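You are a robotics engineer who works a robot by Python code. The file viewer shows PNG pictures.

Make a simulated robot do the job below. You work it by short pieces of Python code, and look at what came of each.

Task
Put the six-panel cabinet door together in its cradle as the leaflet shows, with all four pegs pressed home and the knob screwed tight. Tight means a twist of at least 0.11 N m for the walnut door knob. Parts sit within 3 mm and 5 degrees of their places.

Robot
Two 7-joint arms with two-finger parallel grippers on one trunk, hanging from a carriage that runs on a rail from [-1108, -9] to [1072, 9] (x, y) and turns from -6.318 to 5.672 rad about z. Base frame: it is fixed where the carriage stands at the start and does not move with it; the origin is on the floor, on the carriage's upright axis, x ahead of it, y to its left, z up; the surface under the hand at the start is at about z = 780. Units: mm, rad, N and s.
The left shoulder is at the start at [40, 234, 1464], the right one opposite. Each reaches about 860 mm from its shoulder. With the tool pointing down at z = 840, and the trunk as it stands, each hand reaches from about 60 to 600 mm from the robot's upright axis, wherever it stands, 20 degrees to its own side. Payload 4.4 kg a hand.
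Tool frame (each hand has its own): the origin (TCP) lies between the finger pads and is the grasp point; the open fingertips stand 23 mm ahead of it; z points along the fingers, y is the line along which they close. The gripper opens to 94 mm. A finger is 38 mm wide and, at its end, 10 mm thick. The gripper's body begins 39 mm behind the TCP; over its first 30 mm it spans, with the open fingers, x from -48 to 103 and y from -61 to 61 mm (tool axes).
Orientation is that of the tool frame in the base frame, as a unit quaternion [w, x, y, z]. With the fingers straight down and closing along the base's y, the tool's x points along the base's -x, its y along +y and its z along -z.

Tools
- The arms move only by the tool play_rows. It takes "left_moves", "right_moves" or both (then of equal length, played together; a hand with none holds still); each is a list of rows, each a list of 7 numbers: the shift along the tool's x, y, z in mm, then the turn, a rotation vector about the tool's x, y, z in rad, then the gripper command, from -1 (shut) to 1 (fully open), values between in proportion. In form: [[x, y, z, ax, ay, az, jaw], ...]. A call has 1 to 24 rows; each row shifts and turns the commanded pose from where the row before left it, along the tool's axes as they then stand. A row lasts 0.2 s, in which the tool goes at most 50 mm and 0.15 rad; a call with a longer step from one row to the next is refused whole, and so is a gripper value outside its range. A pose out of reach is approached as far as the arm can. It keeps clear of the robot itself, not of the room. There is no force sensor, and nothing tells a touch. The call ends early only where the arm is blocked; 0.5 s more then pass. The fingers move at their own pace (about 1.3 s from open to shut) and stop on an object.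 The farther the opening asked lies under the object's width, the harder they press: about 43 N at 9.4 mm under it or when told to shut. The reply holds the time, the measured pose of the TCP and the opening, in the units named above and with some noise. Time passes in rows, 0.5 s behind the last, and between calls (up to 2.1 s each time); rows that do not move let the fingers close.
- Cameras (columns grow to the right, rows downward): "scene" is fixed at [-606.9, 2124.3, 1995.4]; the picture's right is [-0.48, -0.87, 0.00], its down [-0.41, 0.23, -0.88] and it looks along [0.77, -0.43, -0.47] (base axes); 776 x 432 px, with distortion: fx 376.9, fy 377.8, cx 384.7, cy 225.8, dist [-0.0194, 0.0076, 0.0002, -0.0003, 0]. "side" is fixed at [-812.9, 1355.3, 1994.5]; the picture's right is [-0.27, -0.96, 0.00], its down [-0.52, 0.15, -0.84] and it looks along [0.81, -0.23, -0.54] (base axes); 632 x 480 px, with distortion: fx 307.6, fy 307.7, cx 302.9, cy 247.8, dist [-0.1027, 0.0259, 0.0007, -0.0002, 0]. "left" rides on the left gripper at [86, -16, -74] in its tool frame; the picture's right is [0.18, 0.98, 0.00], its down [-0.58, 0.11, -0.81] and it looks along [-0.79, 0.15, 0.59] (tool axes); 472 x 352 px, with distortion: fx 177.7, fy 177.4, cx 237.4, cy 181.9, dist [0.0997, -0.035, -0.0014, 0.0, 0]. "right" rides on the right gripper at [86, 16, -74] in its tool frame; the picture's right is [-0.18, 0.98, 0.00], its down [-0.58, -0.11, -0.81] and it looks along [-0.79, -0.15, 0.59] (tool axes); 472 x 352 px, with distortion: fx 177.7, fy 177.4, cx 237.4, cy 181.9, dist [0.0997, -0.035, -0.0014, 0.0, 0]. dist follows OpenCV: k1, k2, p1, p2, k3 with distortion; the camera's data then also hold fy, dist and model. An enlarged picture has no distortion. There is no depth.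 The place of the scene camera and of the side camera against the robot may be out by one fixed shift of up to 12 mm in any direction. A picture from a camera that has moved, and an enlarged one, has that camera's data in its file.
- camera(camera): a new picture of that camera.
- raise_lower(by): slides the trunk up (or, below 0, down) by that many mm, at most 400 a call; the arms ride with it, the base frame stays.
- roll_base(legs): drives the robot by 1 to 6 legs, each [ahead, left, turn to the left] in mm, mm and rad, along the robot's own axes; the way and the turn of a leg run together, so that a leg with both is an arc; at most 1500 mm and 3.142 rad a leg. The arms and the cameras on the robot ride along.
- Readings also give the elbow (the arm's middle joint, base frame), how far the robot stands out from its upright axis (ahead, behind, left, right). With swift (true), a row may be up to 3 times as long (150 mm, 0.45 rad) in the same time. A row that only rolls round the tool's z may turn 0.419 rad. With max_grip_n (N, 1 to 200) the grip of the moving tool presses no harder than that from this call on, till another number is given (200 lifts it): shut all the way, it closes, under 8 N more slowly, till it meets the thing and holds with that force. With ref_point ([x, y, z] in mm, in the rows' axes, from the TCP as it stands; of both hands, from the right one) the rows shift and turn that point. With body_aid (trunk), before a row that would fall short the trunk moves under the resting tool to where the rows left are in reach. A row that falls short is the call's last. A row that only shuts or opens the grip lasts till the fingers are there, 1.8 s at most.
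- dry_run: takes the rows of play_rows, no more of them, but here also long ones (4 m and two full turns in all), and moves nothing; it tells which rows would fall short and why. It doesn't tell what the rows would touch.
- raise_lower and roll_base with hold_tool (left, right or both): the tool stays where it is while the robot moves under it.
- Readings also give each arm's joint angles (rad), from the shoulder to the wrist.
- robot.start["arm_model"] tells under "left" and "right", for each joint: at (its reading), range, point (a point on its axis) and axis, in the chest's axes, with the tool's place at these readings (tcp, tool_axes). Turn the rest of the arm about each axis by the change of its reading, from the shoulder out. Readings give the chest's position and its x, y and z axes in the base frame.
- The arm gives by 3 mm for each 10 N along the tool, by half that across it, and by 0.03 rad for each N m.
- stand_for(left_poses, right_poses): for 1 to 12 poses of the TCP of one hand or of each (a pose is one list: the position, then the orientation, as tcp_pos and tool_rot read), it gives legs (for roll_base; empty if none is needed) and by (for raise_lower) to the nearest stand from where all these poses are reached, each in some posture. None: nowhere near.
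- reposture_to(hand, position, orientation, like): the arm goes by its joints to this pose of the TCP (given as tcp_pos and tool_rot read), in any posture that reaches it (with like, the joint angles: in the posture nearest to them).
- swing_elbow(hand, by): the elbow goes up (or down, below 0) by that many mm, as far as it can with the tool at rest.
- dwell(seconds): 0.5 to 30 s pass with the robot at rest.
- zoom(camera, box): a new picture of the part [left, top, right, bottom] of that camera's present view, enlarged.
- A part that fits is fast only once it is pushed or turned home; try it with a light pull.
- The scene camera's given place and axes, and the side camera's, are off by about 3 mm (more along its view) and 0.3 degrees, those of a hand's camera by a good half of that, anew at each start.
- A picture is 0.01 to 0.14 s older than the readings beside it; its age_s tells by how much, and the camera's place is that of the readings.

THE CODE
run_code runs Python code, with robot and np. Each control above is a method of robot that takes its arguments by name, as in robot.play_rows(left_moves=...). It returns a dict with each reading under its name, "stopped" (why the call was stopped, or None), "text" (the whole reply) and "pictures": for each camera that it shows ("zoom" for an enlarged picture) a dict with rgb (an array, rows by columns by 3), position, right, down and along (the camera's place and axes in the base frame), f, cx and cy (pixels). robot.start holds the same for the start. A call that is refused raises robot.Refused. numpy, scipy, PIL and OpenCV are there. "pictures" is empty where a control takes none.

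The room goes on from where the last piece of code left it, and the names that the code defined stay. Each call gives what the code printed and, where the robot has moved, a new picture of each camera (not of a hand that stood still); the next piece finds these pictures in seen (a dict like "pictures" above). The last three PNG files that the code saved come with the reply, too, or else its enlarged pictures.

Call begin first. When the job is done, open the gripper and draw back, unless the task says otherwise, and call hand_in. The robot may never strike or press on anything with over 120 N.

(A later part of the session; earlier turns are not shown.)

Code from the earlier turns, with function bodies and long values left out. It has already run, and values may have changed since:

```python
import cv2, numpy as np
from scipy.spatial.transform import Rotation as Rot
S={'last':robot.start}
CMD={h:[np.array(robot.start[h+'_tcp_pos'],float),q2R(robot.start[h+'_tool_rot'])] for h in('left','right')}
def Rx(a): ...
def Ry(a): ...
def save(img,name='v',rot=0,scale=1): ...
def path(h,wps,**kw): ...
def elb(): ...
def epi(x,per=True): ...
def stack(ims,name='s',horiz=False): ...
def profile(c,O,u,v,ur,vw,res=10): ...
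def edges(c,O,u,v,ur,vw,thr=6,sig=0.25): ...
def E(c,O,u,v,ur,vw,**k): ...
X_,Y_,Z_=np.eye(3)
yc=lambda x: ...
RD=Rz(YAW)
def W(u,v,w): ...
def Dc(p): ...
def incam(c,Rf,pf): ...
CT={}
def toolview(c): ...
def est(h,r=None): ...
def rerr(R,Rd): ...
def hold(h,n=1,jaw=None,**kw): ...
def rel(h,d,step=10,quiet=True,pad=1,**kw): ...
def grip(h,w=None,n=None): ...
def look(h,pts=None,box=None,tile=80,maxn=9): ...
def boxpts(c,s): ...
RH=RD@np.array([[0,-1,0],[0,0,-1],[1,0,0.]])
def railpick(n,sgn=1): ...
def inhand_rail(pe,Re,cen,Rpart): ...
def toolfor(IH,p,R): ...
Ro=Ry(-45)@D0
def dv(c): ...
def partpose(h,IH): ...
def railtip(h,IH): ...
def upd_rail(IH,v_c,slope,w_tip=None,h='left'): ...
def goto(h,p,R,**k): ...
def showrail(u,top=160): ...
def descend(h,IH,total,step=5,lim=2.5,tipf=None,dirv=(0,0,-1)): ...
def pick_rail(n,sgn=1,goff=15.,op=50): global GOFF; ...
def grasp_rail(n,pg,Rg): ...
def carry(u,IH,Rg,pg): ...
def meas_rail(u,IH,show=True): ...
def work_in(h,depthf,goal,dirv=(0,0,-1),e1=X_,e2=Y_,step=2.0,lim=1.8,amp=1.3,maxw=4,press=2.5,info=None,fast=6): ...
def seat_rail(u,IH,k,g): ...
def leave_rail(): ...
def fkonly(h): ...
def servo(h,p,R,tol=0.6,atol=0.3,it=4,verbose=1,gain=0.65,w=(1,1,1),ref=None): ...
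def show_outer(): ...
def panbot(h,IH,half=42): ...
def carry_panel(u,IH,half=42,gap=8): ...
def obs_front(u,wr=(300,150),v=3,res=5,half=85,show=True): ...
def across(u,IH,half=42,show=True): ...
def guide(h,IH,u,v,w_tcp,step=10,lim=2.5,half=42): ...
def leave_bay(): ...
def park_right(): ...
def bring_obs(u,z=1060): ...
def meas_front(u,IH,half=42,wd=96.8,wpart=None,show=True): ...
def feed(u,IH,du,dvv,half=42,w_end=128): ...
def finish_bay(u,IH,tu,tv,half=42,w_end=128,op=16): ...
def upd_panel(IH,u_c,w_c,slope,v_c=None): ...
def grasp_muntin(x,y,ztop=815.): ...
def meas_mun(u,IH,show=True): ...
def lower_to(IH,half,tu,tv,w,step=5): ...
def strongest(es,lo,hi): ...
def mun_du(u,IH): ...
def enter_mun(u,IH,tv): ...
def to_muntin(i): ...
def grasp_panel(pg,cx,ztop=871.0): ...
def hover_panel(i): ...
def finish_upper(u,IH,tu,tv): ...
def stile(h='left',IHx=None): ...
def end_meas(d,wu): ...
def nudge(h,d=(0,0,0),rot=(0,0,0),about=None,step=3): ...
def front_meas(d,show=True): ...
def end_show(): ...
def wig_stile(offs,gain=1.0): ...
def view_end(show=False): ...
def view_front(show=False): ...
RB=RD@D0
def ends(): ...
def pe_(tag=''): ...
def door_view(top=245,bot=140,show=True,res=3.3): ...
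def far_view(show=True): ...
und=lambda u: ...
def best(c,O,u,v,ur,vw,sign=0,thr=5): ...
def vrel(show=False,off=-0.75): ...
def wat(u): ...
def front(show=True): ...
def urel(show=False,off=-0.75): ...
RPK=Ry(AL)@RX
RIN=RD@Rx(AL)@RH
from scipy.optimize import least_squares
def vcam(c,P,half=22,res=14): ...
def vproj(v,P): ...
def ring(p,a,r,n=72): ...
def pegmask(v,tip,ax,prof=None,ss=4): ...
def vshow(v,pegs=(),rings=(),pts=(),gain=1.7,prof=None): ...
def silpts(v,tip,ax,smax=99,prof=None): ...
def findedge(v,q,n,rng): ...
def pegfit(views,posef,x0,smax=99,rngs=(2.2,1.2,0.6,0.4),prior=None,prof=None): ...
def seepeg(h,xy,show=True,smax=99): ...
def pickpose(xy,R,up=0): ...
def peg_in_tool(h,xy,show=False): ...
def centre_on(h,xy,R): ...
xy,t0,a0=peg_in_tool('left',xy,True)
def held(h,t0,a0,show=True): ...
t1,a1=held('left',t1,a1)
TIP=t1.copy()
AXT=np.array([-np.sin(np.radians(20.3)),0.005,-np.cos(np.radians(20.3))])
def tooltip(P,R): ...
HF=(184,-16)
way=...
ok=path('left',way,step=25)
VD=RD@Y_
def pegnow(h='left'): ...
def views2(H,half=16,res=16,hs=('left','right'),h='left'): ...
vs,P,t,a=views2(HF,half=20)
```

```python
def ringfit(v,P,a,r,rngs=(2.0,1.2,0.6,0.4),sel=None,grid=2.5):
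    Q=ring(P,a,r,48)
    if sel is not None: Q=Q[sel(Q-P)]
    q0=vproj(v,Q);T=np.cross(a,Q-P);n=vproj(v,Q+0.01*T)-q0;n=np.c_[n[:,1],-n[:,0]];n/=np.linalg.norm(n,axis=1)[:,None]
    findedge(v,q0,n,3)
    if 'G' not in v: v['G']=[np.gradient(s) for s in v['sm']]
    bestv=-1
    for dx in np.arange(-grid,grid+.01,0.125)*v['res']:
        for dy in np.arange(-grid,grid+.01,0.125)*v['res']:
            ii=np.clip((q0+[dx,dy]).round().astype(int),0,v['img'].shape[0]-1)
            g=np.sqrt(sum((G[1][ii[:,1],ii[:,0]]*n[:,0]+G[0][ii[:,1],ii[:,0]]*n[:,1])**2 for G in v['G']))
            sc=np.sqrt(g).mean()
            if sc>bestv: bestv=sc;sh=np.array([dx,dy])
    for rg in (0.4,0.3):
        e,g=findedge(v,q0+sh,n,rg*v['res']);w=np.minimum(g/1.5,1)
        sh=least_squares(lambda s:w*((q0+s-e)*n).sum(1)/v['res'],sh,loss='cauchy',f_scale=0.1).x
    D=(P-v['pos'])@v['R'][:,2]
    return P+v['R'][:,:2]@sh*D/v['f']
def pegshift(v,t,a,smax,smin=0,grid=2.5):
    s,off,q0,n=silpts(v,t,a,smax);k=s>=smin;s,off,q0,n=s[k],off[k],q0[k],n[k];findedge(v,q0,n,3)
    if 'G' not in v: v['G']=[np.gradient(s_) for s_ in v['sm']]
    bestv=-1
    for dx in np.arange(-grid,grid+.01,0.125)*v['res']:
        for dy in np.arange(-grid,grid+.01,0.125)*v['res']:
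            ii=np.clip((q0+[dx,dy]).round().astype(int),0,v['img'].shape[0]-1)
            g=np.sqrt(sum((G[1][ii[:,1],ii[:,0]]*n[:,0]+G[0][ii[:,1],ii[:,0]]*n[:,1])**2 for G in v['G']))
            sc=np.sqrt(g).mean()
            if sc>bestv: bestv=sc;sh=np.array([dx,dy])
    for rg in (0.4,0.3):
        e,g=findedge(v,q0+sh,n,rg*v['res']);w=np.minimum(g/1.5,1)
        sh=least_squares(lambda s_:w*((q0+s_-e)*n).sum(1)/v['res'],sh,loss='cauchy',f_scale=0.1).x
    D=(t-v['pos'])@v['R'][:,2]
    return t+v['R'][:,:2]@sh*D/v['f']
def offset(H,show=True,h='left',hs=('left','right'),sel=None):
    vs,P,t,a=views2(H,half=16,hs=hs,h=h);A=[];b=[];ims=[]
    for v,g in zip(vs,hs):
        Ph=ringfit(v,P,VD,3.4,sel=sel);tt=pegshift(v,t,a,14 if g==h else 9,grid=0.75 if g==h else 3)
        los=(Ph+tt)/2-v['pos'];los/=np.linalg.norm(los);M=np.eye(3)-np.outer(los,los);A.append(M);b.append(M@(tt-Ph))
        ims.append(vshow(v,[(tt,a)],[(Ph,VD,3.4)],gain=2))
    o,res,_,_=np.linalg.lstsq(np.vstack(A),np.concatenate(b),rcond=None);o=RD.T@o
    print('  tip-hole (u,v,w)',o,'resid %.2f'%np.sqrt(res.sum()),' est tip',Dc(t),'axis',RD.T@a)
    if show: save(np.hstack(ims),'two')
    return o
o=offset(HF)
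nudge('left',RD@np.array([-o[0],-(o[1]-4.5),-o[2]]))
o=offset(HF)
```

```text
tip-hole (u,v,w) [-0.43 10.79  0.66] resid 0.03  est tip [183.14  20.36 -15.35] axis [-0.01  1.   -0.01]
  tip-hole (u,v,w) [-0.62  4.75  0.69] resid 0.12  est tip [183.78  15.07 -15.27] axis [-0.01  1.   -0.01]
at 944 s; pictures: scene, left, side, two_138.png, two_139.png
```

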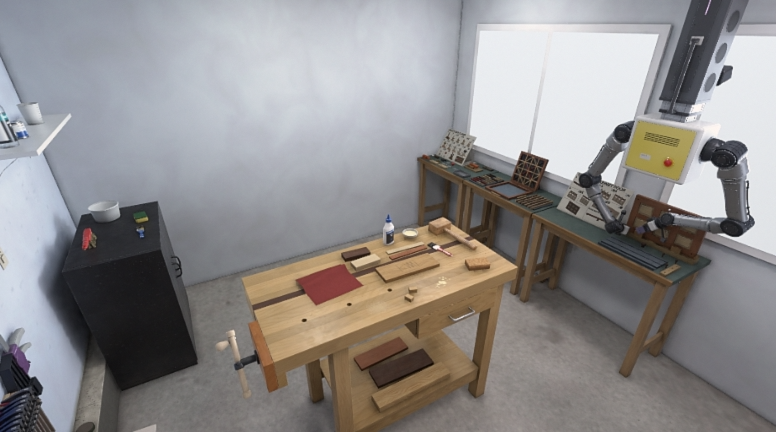

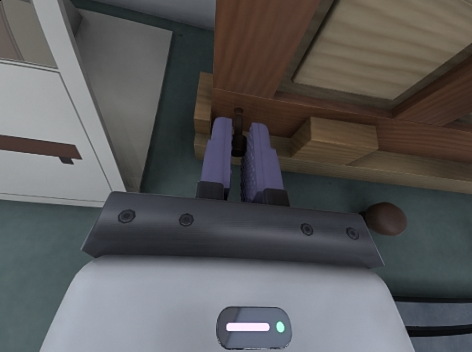

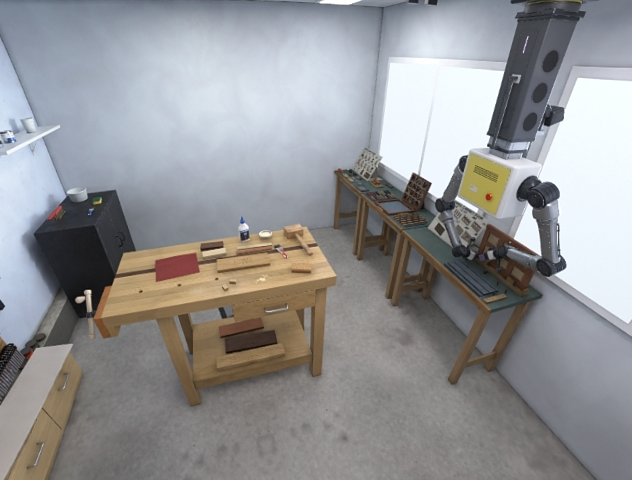

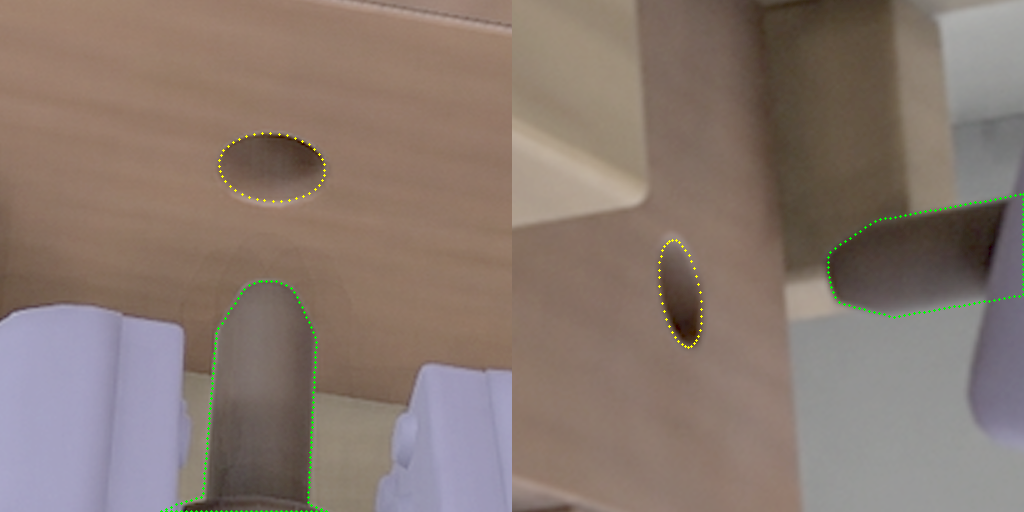

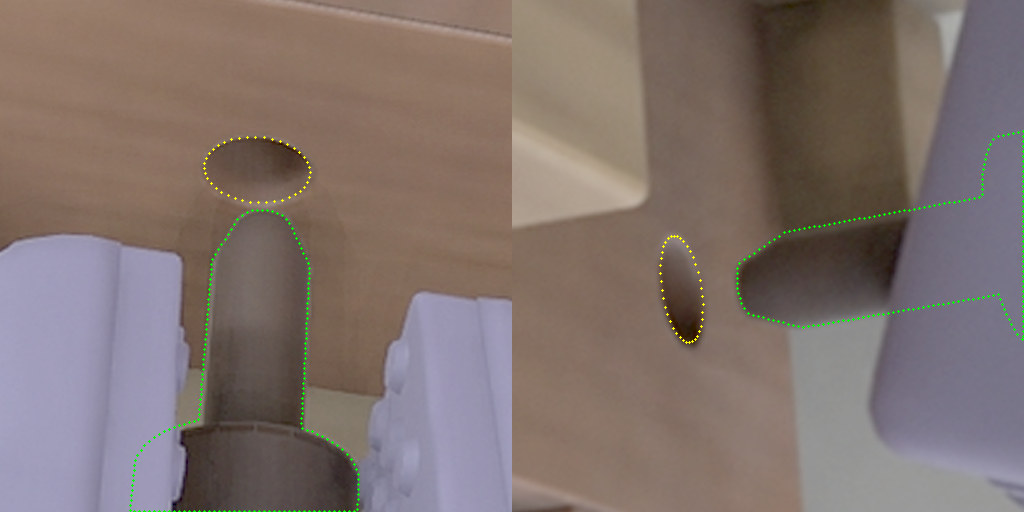

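```python
def align(H,o=None,vgoal=4.5,tol=0.3,n=5,**kw):
    for i in range(n):
        if o is None: o=offset(H,show=False,**kw)
        if max(abs(o[0]),abs(o[2]))<tol and abs(o[1]-vgoal)<1.5: break
        g=0.85
        nudge(kw.get('h','left'),RD@np.array([-g*o[0],-(o[1]-vgoal)*(abs(o[1]-vgoal)>1),-g*o[2]]));o=None
    if o is None: o=offset(H,show=False,**kw)
    return o
def insert(o,goal=11.5,step=2.0,lim=2.5,h='left',maxn=12):
    t0=Dc(pegnow(h)[0]);l0=RD.T@(est(h)[0]-CMD[h][0]);dep=-o[1]
    for i in range(maxn):
        nudge(h,-VD*min(step,max(goal-dep,1.0)));t=Dc(pegnow(h)[0]);dep=t0[1]-t[1]-o[1];lag=RD.T@(est(h)[0]-CMD[h][0])-l0
        print('   depth %.1f'%dep,'lateral',(t-t0+o)[[0,2]],'lag',lag)
        if dep>goal-0.5 or lag[1]>lim: break
    return dep,lag
o=align(HF,o)
dep,lag=insert(o)
vs,P,t,a=views2(HF,half=20)
save(np.hstack([vshow(v,[],[(P,VD,3.4)],gain=2) for v in vs]),'two')
```

```text
tip-hole (u,v,w) [-0.79  4.93 -0.3 ] resid 0.17  est tip [184.08  15.19 -16.48] axis [-0.01  1.   -0.01]
  tip-hole (u,v,w) [ 0.27  4.4  -0.42] resid 0.13  est tip [184.28  15.03 -16.91] axis [-0.01  1.   -0.01]
  tip-hole (u,v,w) [-0.15  5.82 -0.72] resid 0.01  est tip [183.37  16.34 -16.38] axis [-0.01  1.   -0.01]
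  tip-hole (u,v,w) [0.1  3.27 0.74] resid 0.00  est tip [183.92  13.6  -15.49] axis [-0.01  1.   -0.01]
  tip-hole (u,v,w) [-0.91  4.94 -0.7 ] resid 0.06  est tip [182.78  15.58 -16.7 ] axis [-0.01  1.   -0.  ]
   depth -2.2 lateral [-0.54 -0.55] lag [ 0.4  -0.78  0.13]
   depth -0.1 lateral [ 0.56 -0.45] lag [ 1.49 -0.87  0.24]
   depth 1.4 lateral [-1.27 -0.69] lag [-0.33 -0.36 -0.  ]
   depth 3.9 lateral [ 0.34 -0.47] lag [ 1.24 -0.85  0.21]
   depth 4.6 lateral [ 0.96 -0.68] lag [ 1.88  0.49 -0.04]
   depth 6.3 lateral [ 0.92 -0.43] lag [1.8  0.75 0.26]
   depth 7.3 lateral [ 0.53 -0.59] lag [1.46 1.77 0.05]
   depth 10.2 lateral [-0.09 -0.22] lag [0.84 0.87 0.41]
   depth 11.4 lateral [ 0.38 -0.71] lag [ 1.32  0.92 -0.05]
at 951 s; pictures: scene, left, side, two_140.png
```

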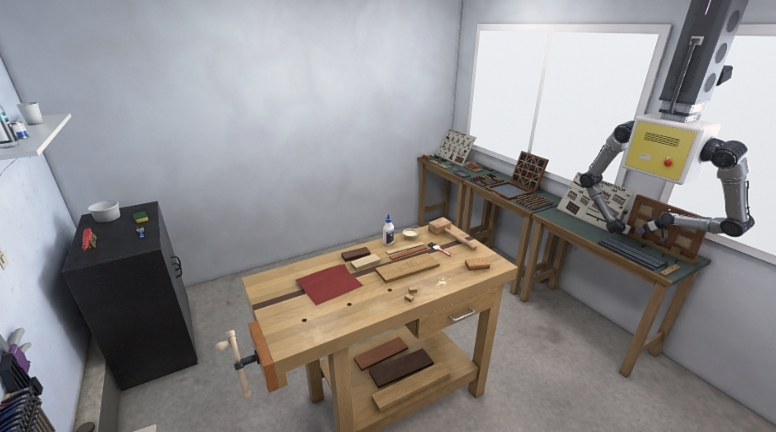

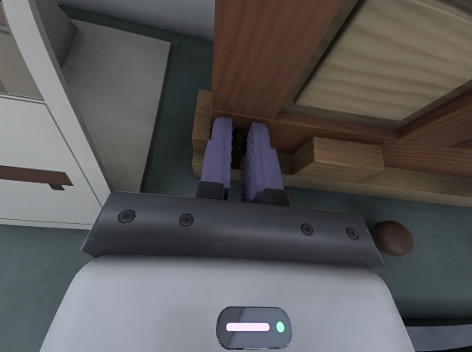

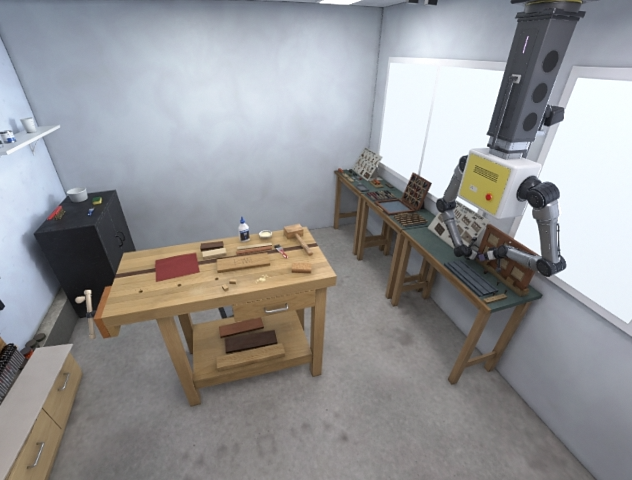

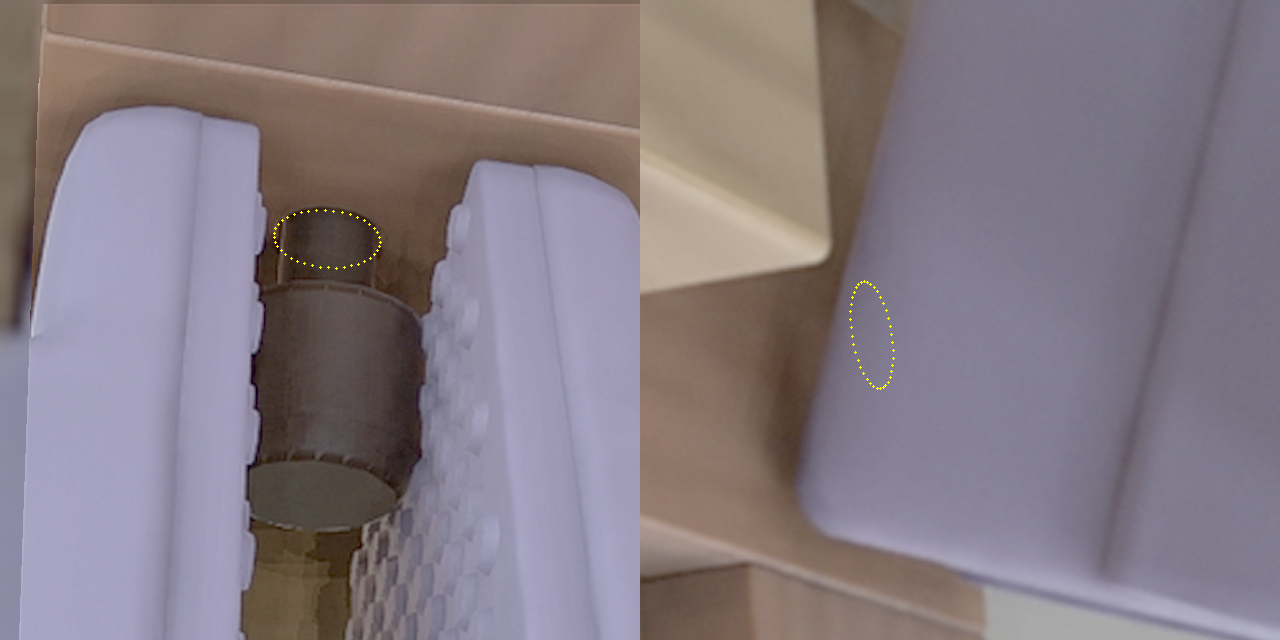

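```python
grip('left',17.5)
rel('left',VD*24,step=6)
grip('left',0)
def pegdepth(H,hs=('left','right'),show=True,d0=11):
    P=W(H[0],11,H[1]);ims=[];out=[]
    for g in hs:
        c=look(g,boxpts(P+8*VD,[8,14,8]),tile=80,maxn=1);v=vcam(c,P+6*VD,18,16)
        ims.append(vshow(v,[(P-d0*VD,VD)] if d0 is not None else [],[(P,VD,3.4)],gain=2,prof=None));out.append(v)
    if show: save(np.hstack(ims),'dep')
    return out
vs=pegdepth(HF)
```

```text
left opening 17.3
left opening 0.1
at 954 s; pictures: scene, left, side, dep_141.png
```

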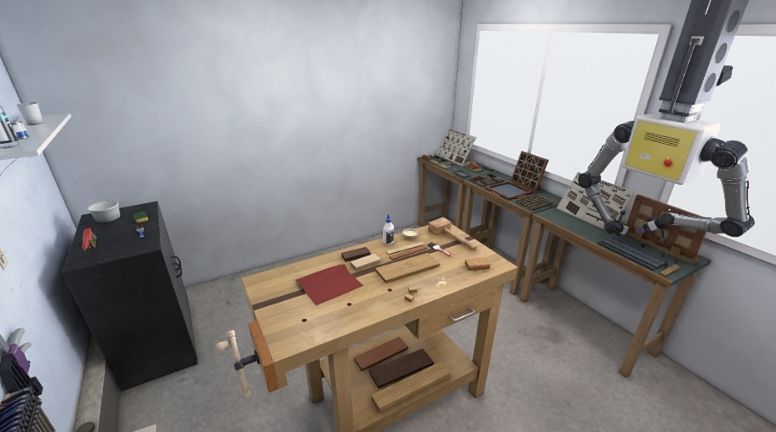

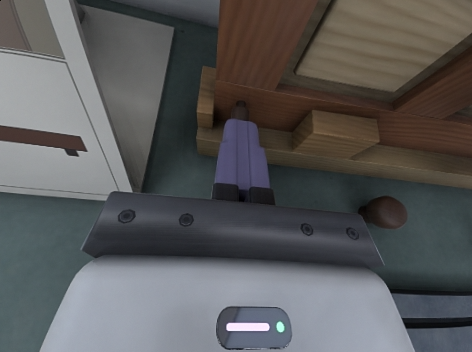

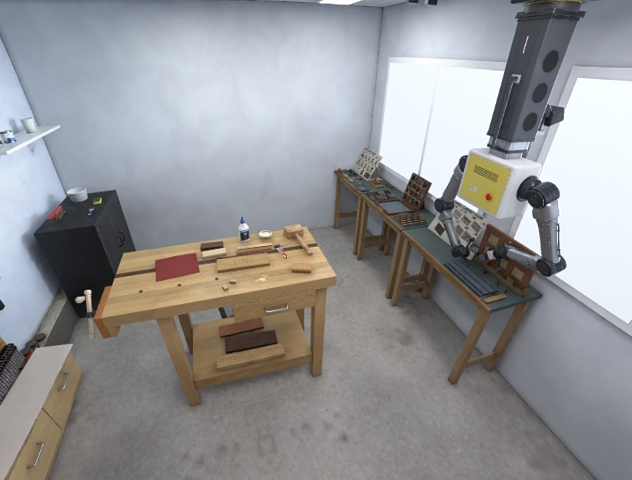

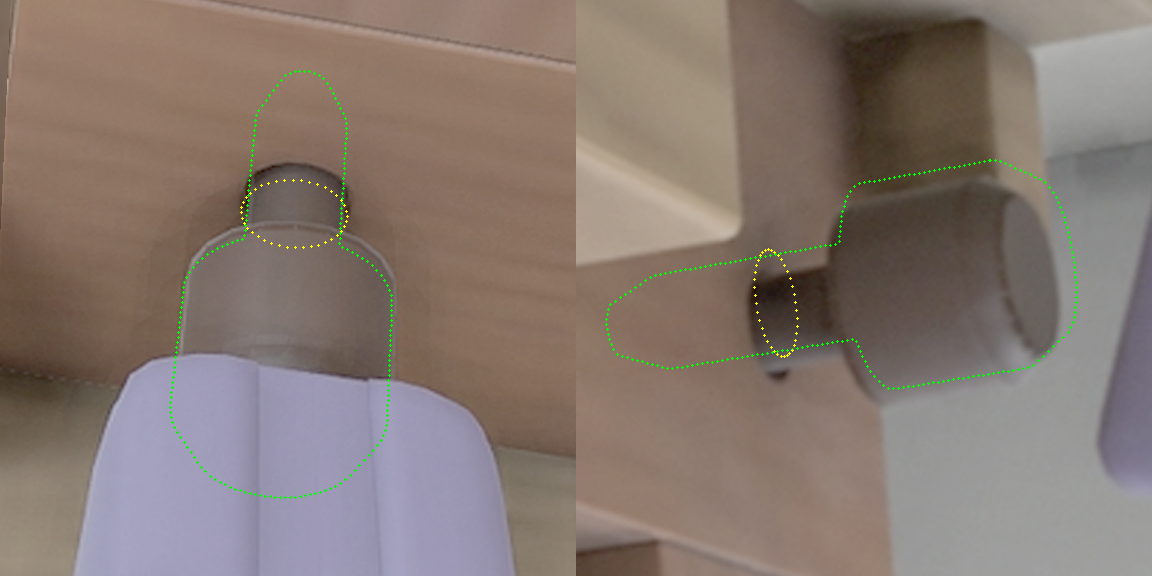

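```python
FT=np.array([3,0,23.])
def press(lim=6,step=2.0,h='left',maxn=20,vstop=20):
    l0=RD.T@(est(h)[0]-CMD[h][0])
    for i in range(maxn):
        nudge(h,-VD*step);pe,Re=est(h);t=Dc(pe+Re@FT);lag=RD.T@(pe-CMD[h][0])-l0
        print('   fingertip',t,'lag',lag)
        if lag[1]>lim or t[1]<vstop: break
    return t,lag
t,lag=press(5)
vs=pegdepth(HF,d0=None)
```

```text
fingertip [184.1   37.45 -16.29] lag [ 0.01  1.15 -0.27]
   fingertip [183.31  35.34 -16.31] lag [-0.79  1.05 -0.3 ]
   fingertip [183.66  32.62 -17.11] lag [-0.41  0.33 -1.1 ]
   fingertip [183.75  31.75 -17.05] lag [-0.34  1.45 -1.03]
   fingertip [183.27  30.94 -16.19] lag [-0.79  2.64 -0.14]
   fingertip [184.02  30.63 -16.66] lag [-0.08  4.32 -0.6 ]
   fingertip [183.49  30.03 -16.21] lag [-0.56  5.73 -0.16]
at 958 s; pictures: scene, left, side, dep_142.png
```

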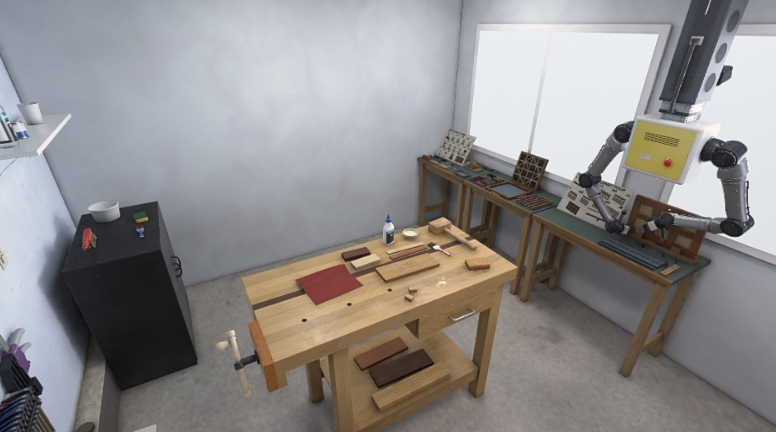

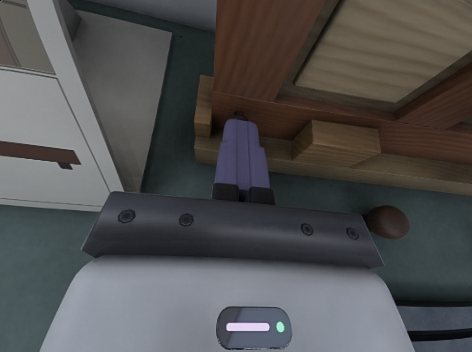

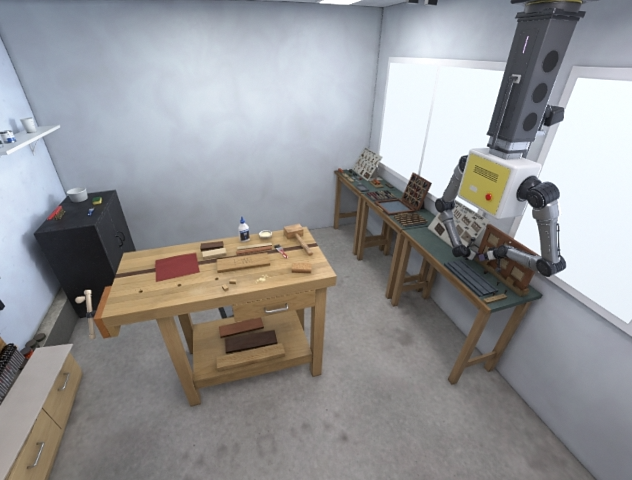

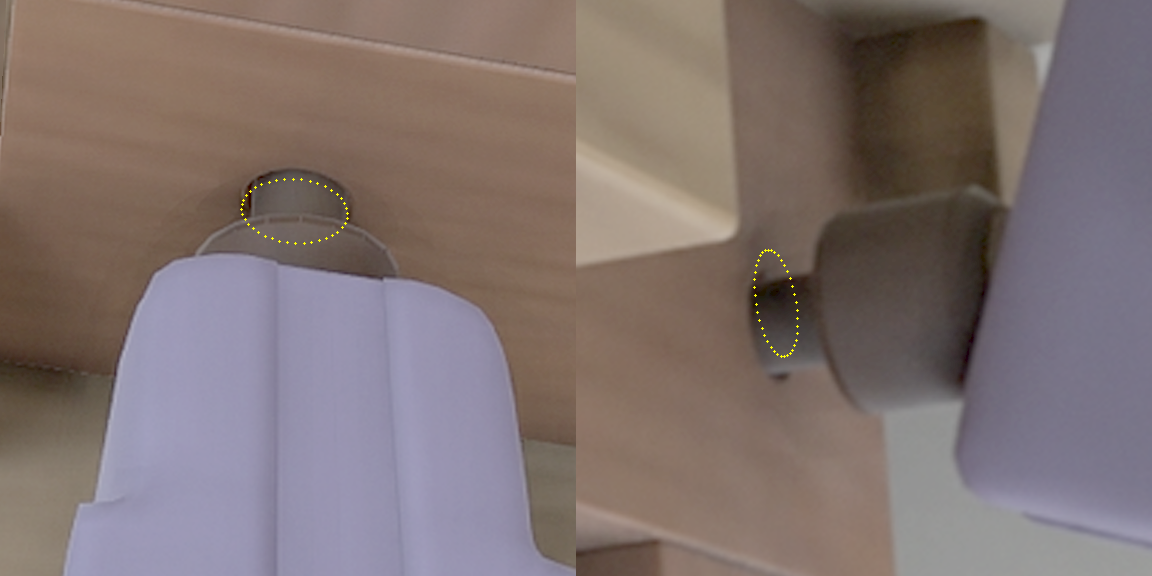

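```python
t,lag=press(4.5,step=1.5)
vs=pegdepth(HF,d0=None)
```

```text
fingertip [184.36  29.37 -18.4 ] lag [ 0.88  0.83 -2.17]
   fingertip [184.03  29.   -18.31] lag [ 0.51  1.94 -2.02]
   fingertip [183.38  28.42 -18.56] lag [-0.1   2.87 -2.29]
   fingertip [182.98  28.49 -18.51] lag [-0.52  4.43 -2.2 ]
   fingertip [183.25  24.5  -18.55] lag [-0.23  1.96 -2.29]
   fingertip [183.81  23.76 -18.24] lag [ 0.32  2.71 -1.98]
   fingertip [183.81  23.82 -18.59] lag [ 0.34  4.27 -2.34]
   fingertip [183.56  23.4  -17.6 ] lag [ 0.09  5.35 -1.3 ]
at 963 s; pictures: scene, left, side, dep_143.png
```

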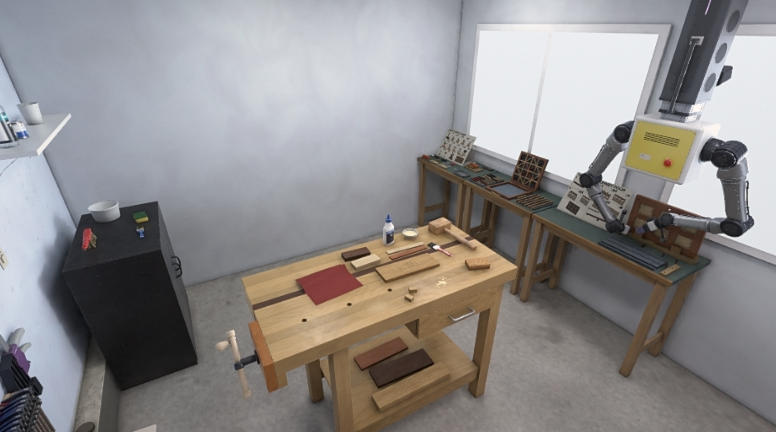

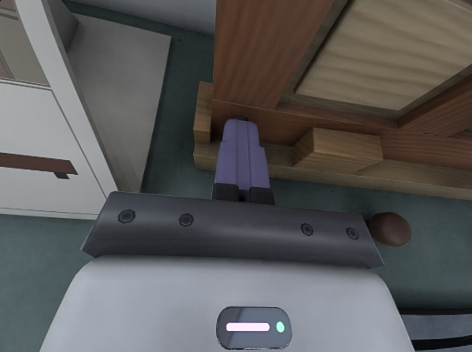

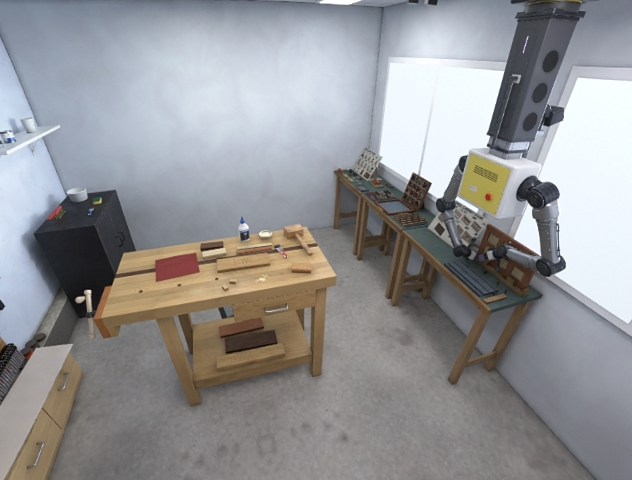

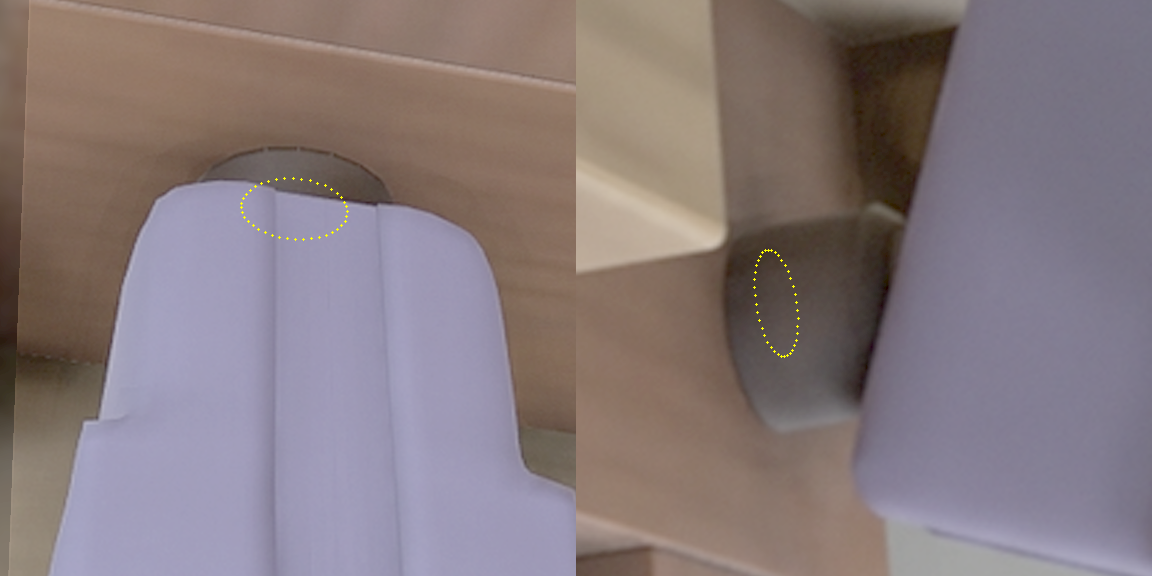

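```python
rel('left',VD*14,step=4);rel('left',VD*18,step=9)
vs=pegdepth(HF,d0=18)
grip('left',17.5)
def at_ft(H,v,R=None):
    R=RIN if R is None else R;return W(H[0],v,H[1])-R@FT
servo('left',at_ft(HF,Dc(est('left')[0]+est('left')[1]@FT)[1]),RIN,ref=FT) 
path('left',[(at_ft(HF,16.8)+CMD['left'][0]-est('left')[0],CMD['left'][1])],step=6,quiet=True)
pe,Re=est('left');print(Dc(pe+Re@FT))
vs=pegdepth(HF,d0=18)
```

```text
left opening 17.0
left servo it 1 at [ 497.69 -244.77  839.35] err [ 0.11  0.22 -0.2 ] ref err [ 0.06  0.23 -0.22] rot [ 0.05 -0.04 -0.14] open 17.0
[184.    18.34 -15.44]
at 968 s; pictures: scene, left, side, dep_144.png, dep_145.png
```

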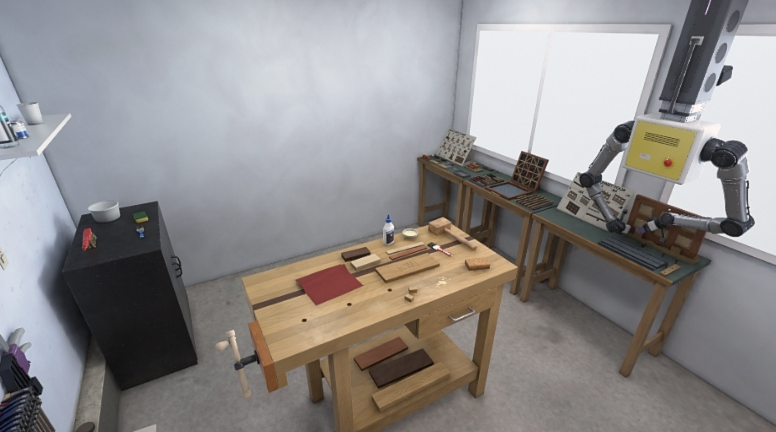

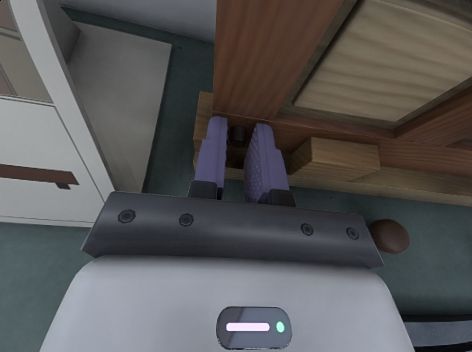

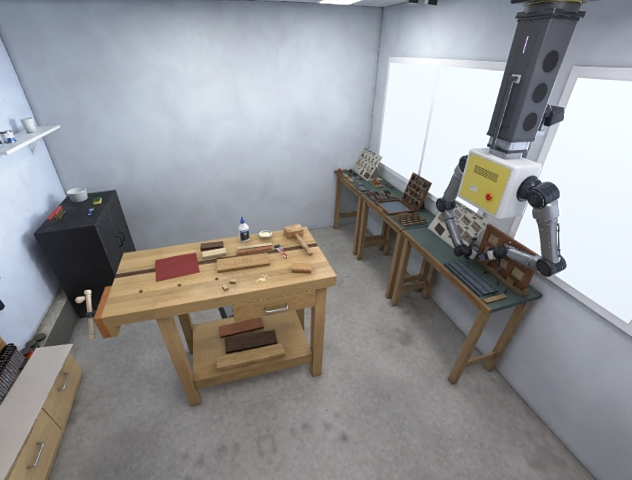

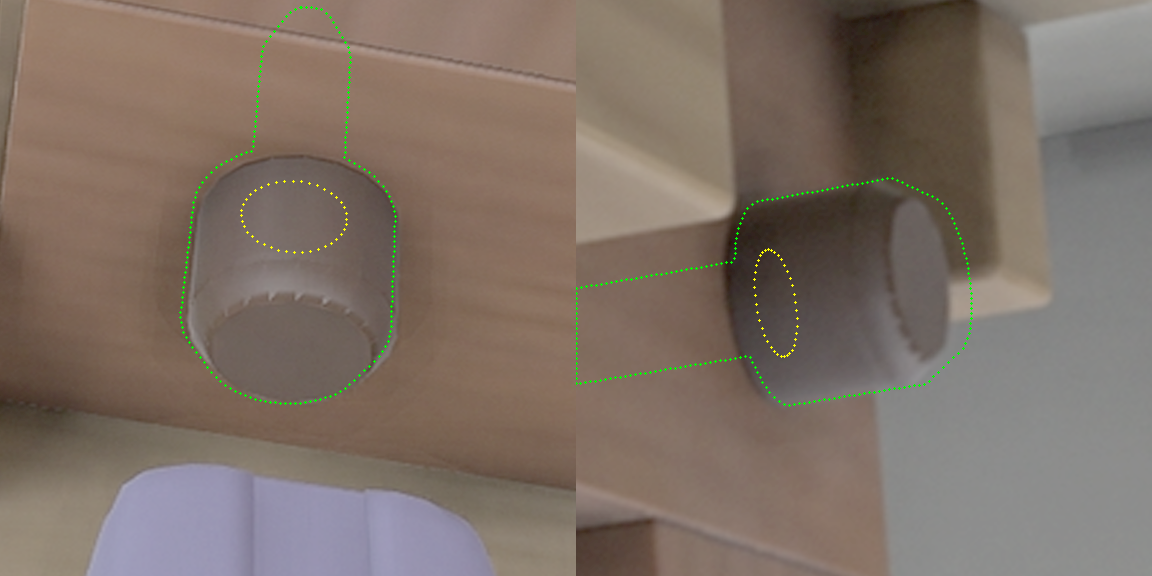

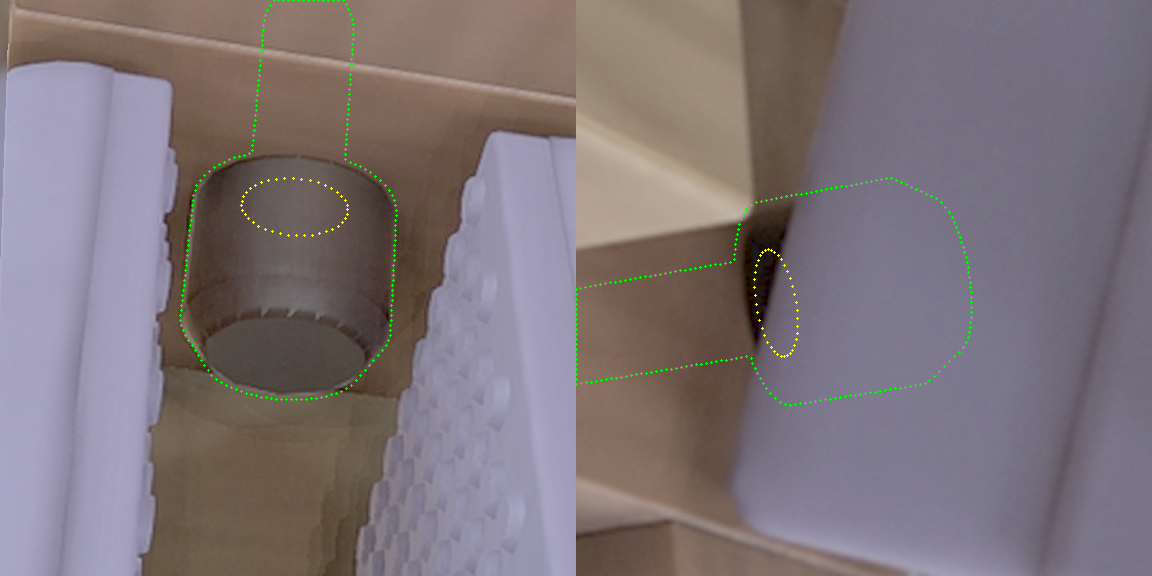

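```python
nudge('left',-VD*1.5)
grip('left',n=4)
for i in range(4):
    nudge('left',VD*2.0);pe,Re=est('left');print(Dc(pe+Re@FT),'open',S['last']['left_opening'])
grip('left',17.5,n=200)
rel('left',VD*22,step=8)
vs=pegdepth(HF,d0=18)
```

```text
left opening 12.3
[184.71  16.54 -15.38] open 12.3
[183.67  17.14 -15.45] open 12.4
[183.34  22.9  -15.1 ] open 0.0
[184.14  23.1  -15.05] open 0.0
left opening 17.1
at 975 s; pictures: scene, left, side, dep_146.png
```

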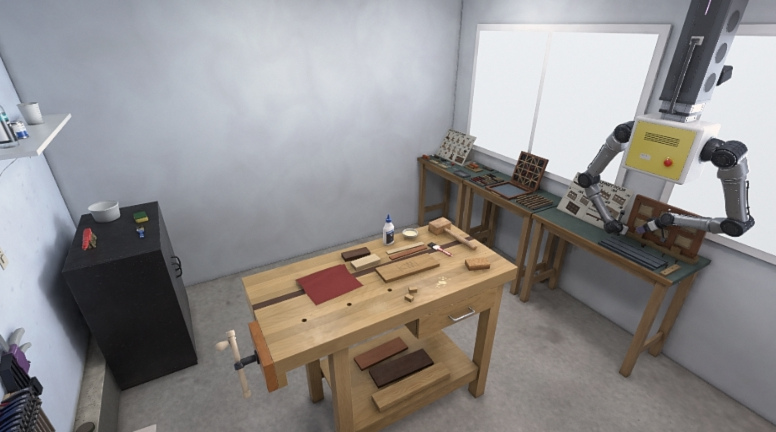

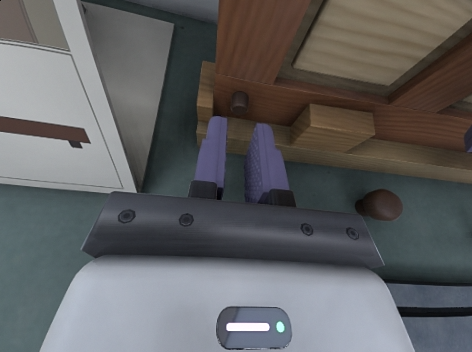

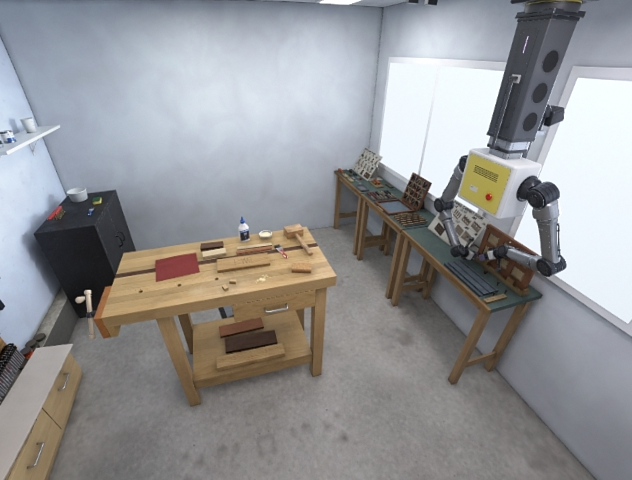

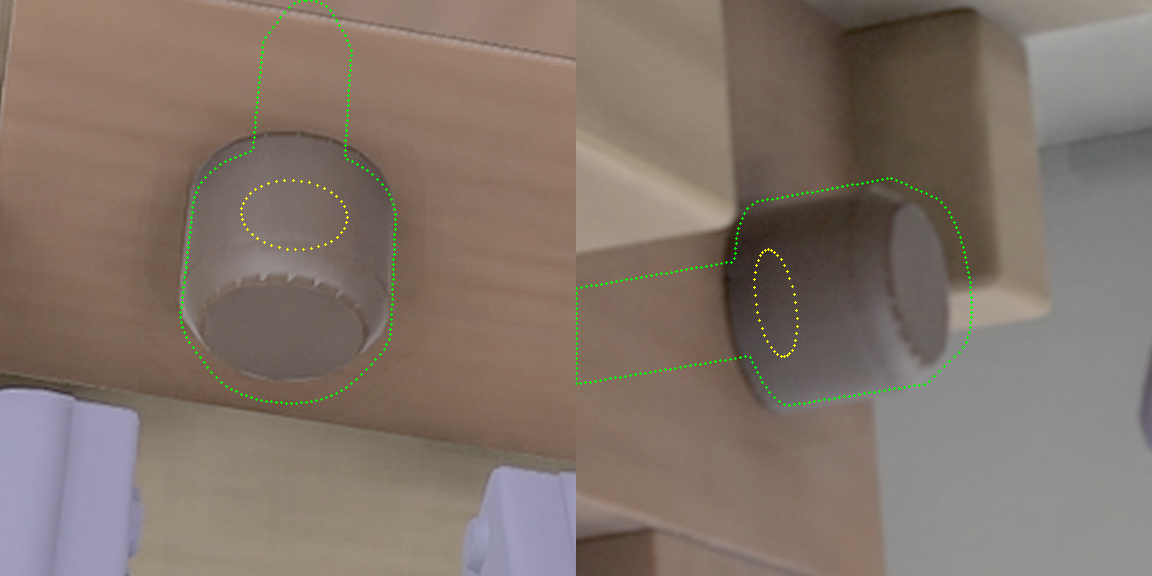

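```python
okr=path('right',[(np.array([290,-225,980.]),Ro),(np.array([170,-235,1100.]),Ry(-20)@RB)],step=35,quiet=True)
way=[(tooltip(W(184,60,HF[1]+25),RIN),RIN),(np.array([480,-150,930.]),Rx(25)@RH),(np.array([400,-170,930.]),RPK),(np.array([256,-226,875.]),RPK)]
if okr: ok=path('left',way,step=35)
def pick_prepare(h,xy,R):
    xy,c,v=seepeg(h,xy,False)
    grip(h,23,n=200)
    path(h,[(pickpose(xy,R,24),R)],quiet=True);servo(h,pickpose(xy,R,20),R)
    xy,c,v=seepeg(h,xy);return xy
xy,c,v=seepeg('left',(230.5,-226))
```

```text
left t 983.3 p [ 258.1 -229.7  872.7] err [ 2.1 -3.7 -2.3] rot err(deg) [0.27 0.04 0.19] open 17.1 J [ 0.05  0.18 -1.08  1.55  0.33 -1.12 -0.58] stop None
  peg at [ 230.13 -226.64] res 0.06
at 983 s; pictures: scene, right, left, side, peg_147.png
```

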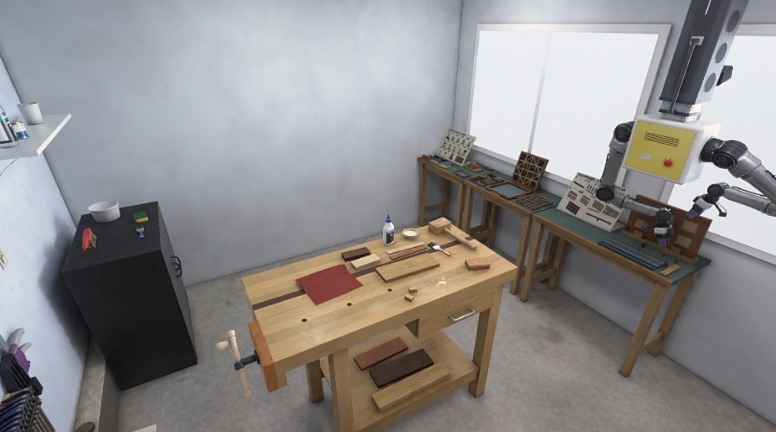

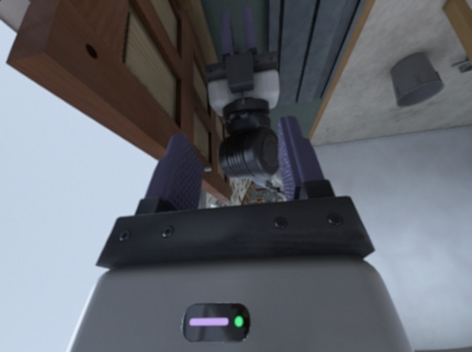

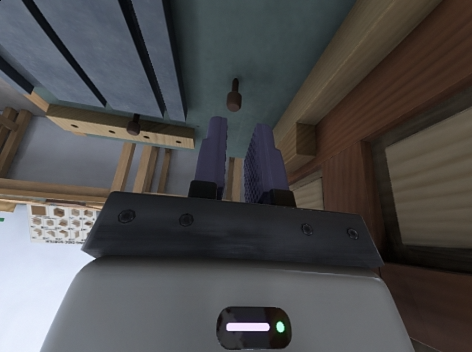

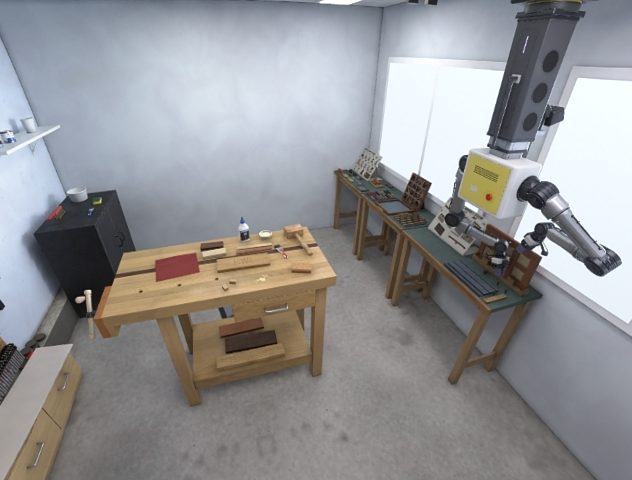

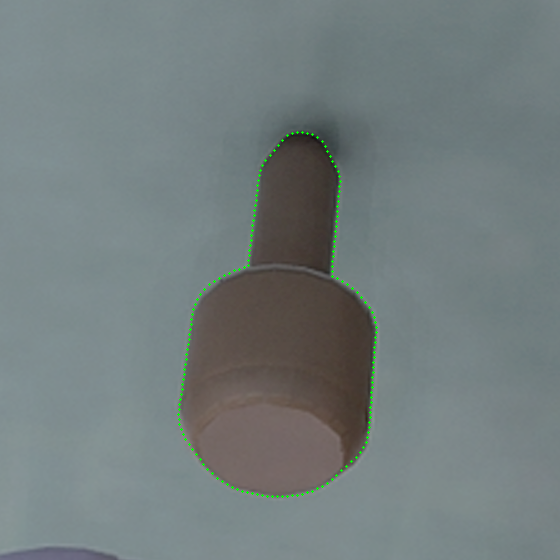

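```python
c4a=look('left',boxpts(np.array([152,-115,795.]),[15,25,18]),tile=80,maxn=1)
v=vcam(c4a,np.array([152,-115,797.]),30,10);save(vshow(v,[(np.array([152,-115,780.5]),Z_)]),'p4')
xy=pick_prepare('left',xy,RPK)
xy,t0,a0=centre_on('left',xy,RPK)
e=t0+18*a0-[3,0,23]
if abs(e[1])<0.8:
    grip('left');t1,a1=held('left',t0,a0,False)
    rel('left',(0,0,50),step=15);t1,a1=held('left',t1,a1)
```

```text
peg at [ 230.08 -226.63] res 0.06
left opening 23.1
left servo it 4 at [ 234.65 -227.63  840.76] err [-0.48 -0.99 -0.38] ref err [-0.48 -0.99 -0.38] rot [ 0.23 -0.05  0.19] open 23.1
  peg at [ 229.63 -227.24] res 0.06
  peg [ 228.43 -227.2 ] res 0.05 head base in tool [ 1.77  0.71 24.2 ]
  peg [ 229.5  -226.51] res 0.05 head base in tool [ 3.4  0.1 22.2]
left opening 11.2
  held: shift [ 0.07 -0.29  1.12  0.86] res 0.05 tip [ 9.79 -0.37 38.99] base [ 3.33 -0.19 22.19] angle 21.0 side 0.6
  held: shift [0.01 0.01 0.24 0.06] res 0.04 tip [ 9.85 -0.38 38.95] base [ 3.32 -0.18 22.18] angle 21.3 side 0.6
at 991 s; pictures: scene, left, side, p4_148.png, peg_149.png, held_150.png
```

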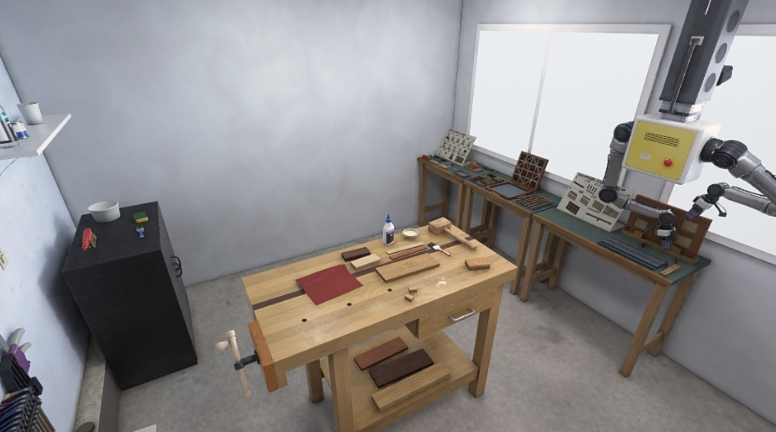

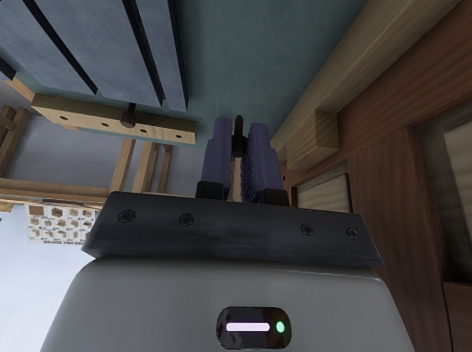

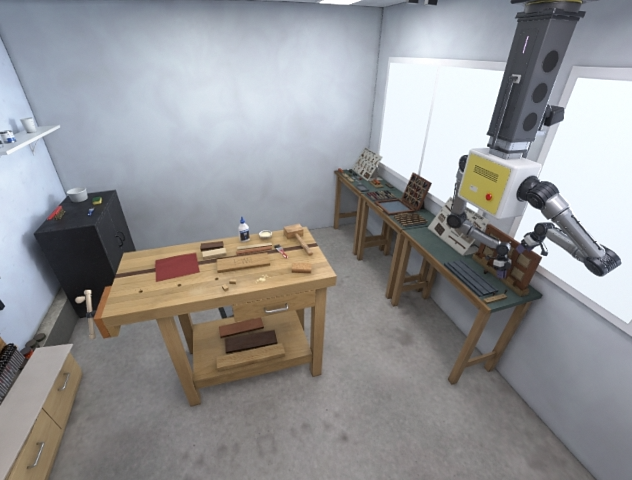

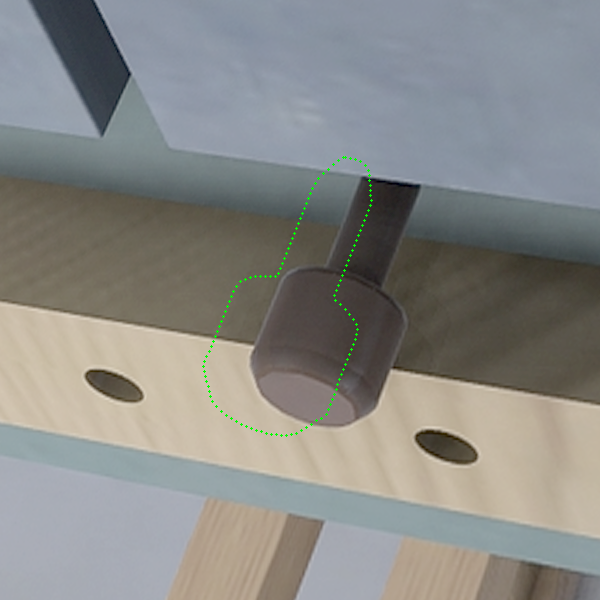

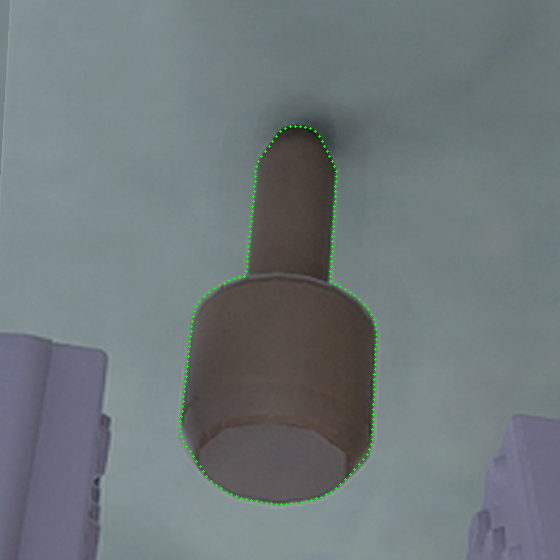

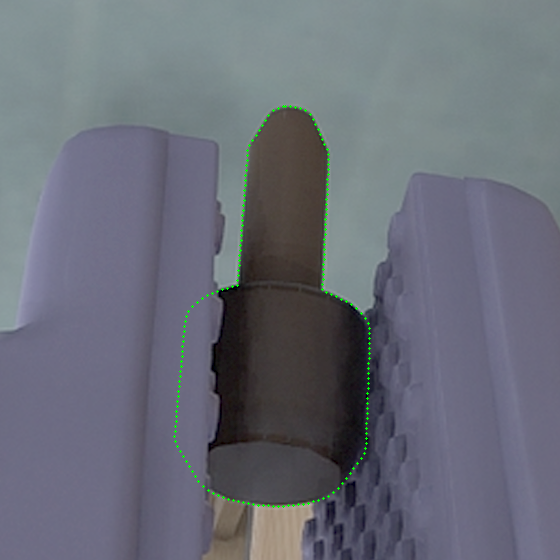

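```python
TIP=t1.copy()
HU=(184,184)
way=[(np.array([380,-175,930.]),RPK),(np.array([480,-150,960.]),Rx(25)@RH),(tooltip(W(HU[0],60,HU[1]),RIN),RIN),(tooltip(W(HU[0],27,HU[1]),RIN),RIN)]
ok=path('left',way,step=30)
if ok:
    okr=path('right',[(np.array([260,-228,1090.]),Ro),(np.array([380,-228,1075.]),Ro)],step=30)
    servo('left',tooltip(W(HU[0],22,HU[1]),RIN),RIN,ref=TIP)
    o=offset(HU)
```

```text
left t 997.8 p [ 497.3 -246.7 1036. ] err [ 0.23 -1.12 -2.56] rot err(deg) [-0.01 -0.14  0.46] open 11.2 J [ 0.18  0.83 -1.61  2.14 -1.07 -1.48 -1.33] stop None
right t 1000.0 p [ 380.2 -225.3 1074.6] err [ 0.2  2.7 -0.4] rot err(deg) [-0.36  0.33 -0.03] open 60.0 J [ 0.42  0.45 -1.41  2.14  0.55 -0.97 -0.07] stop None
left servo it 4 at [ 497.52 -251.68 1039.25] err [ 0.41 -1.11  0.68] ref err [ 0.37 -1.1   0.64] rot [ 0.06 -0.04 -0.06] open 11.2
  tip-hole (u,v,w) [ 0.24 11.93  0.89] resid 0.08  est tip [184.36  20.89 184.64] axis [-0.01  1.   -0.  ]
at 1002 s; pictures: scene, right, left, side, two_151.png
```

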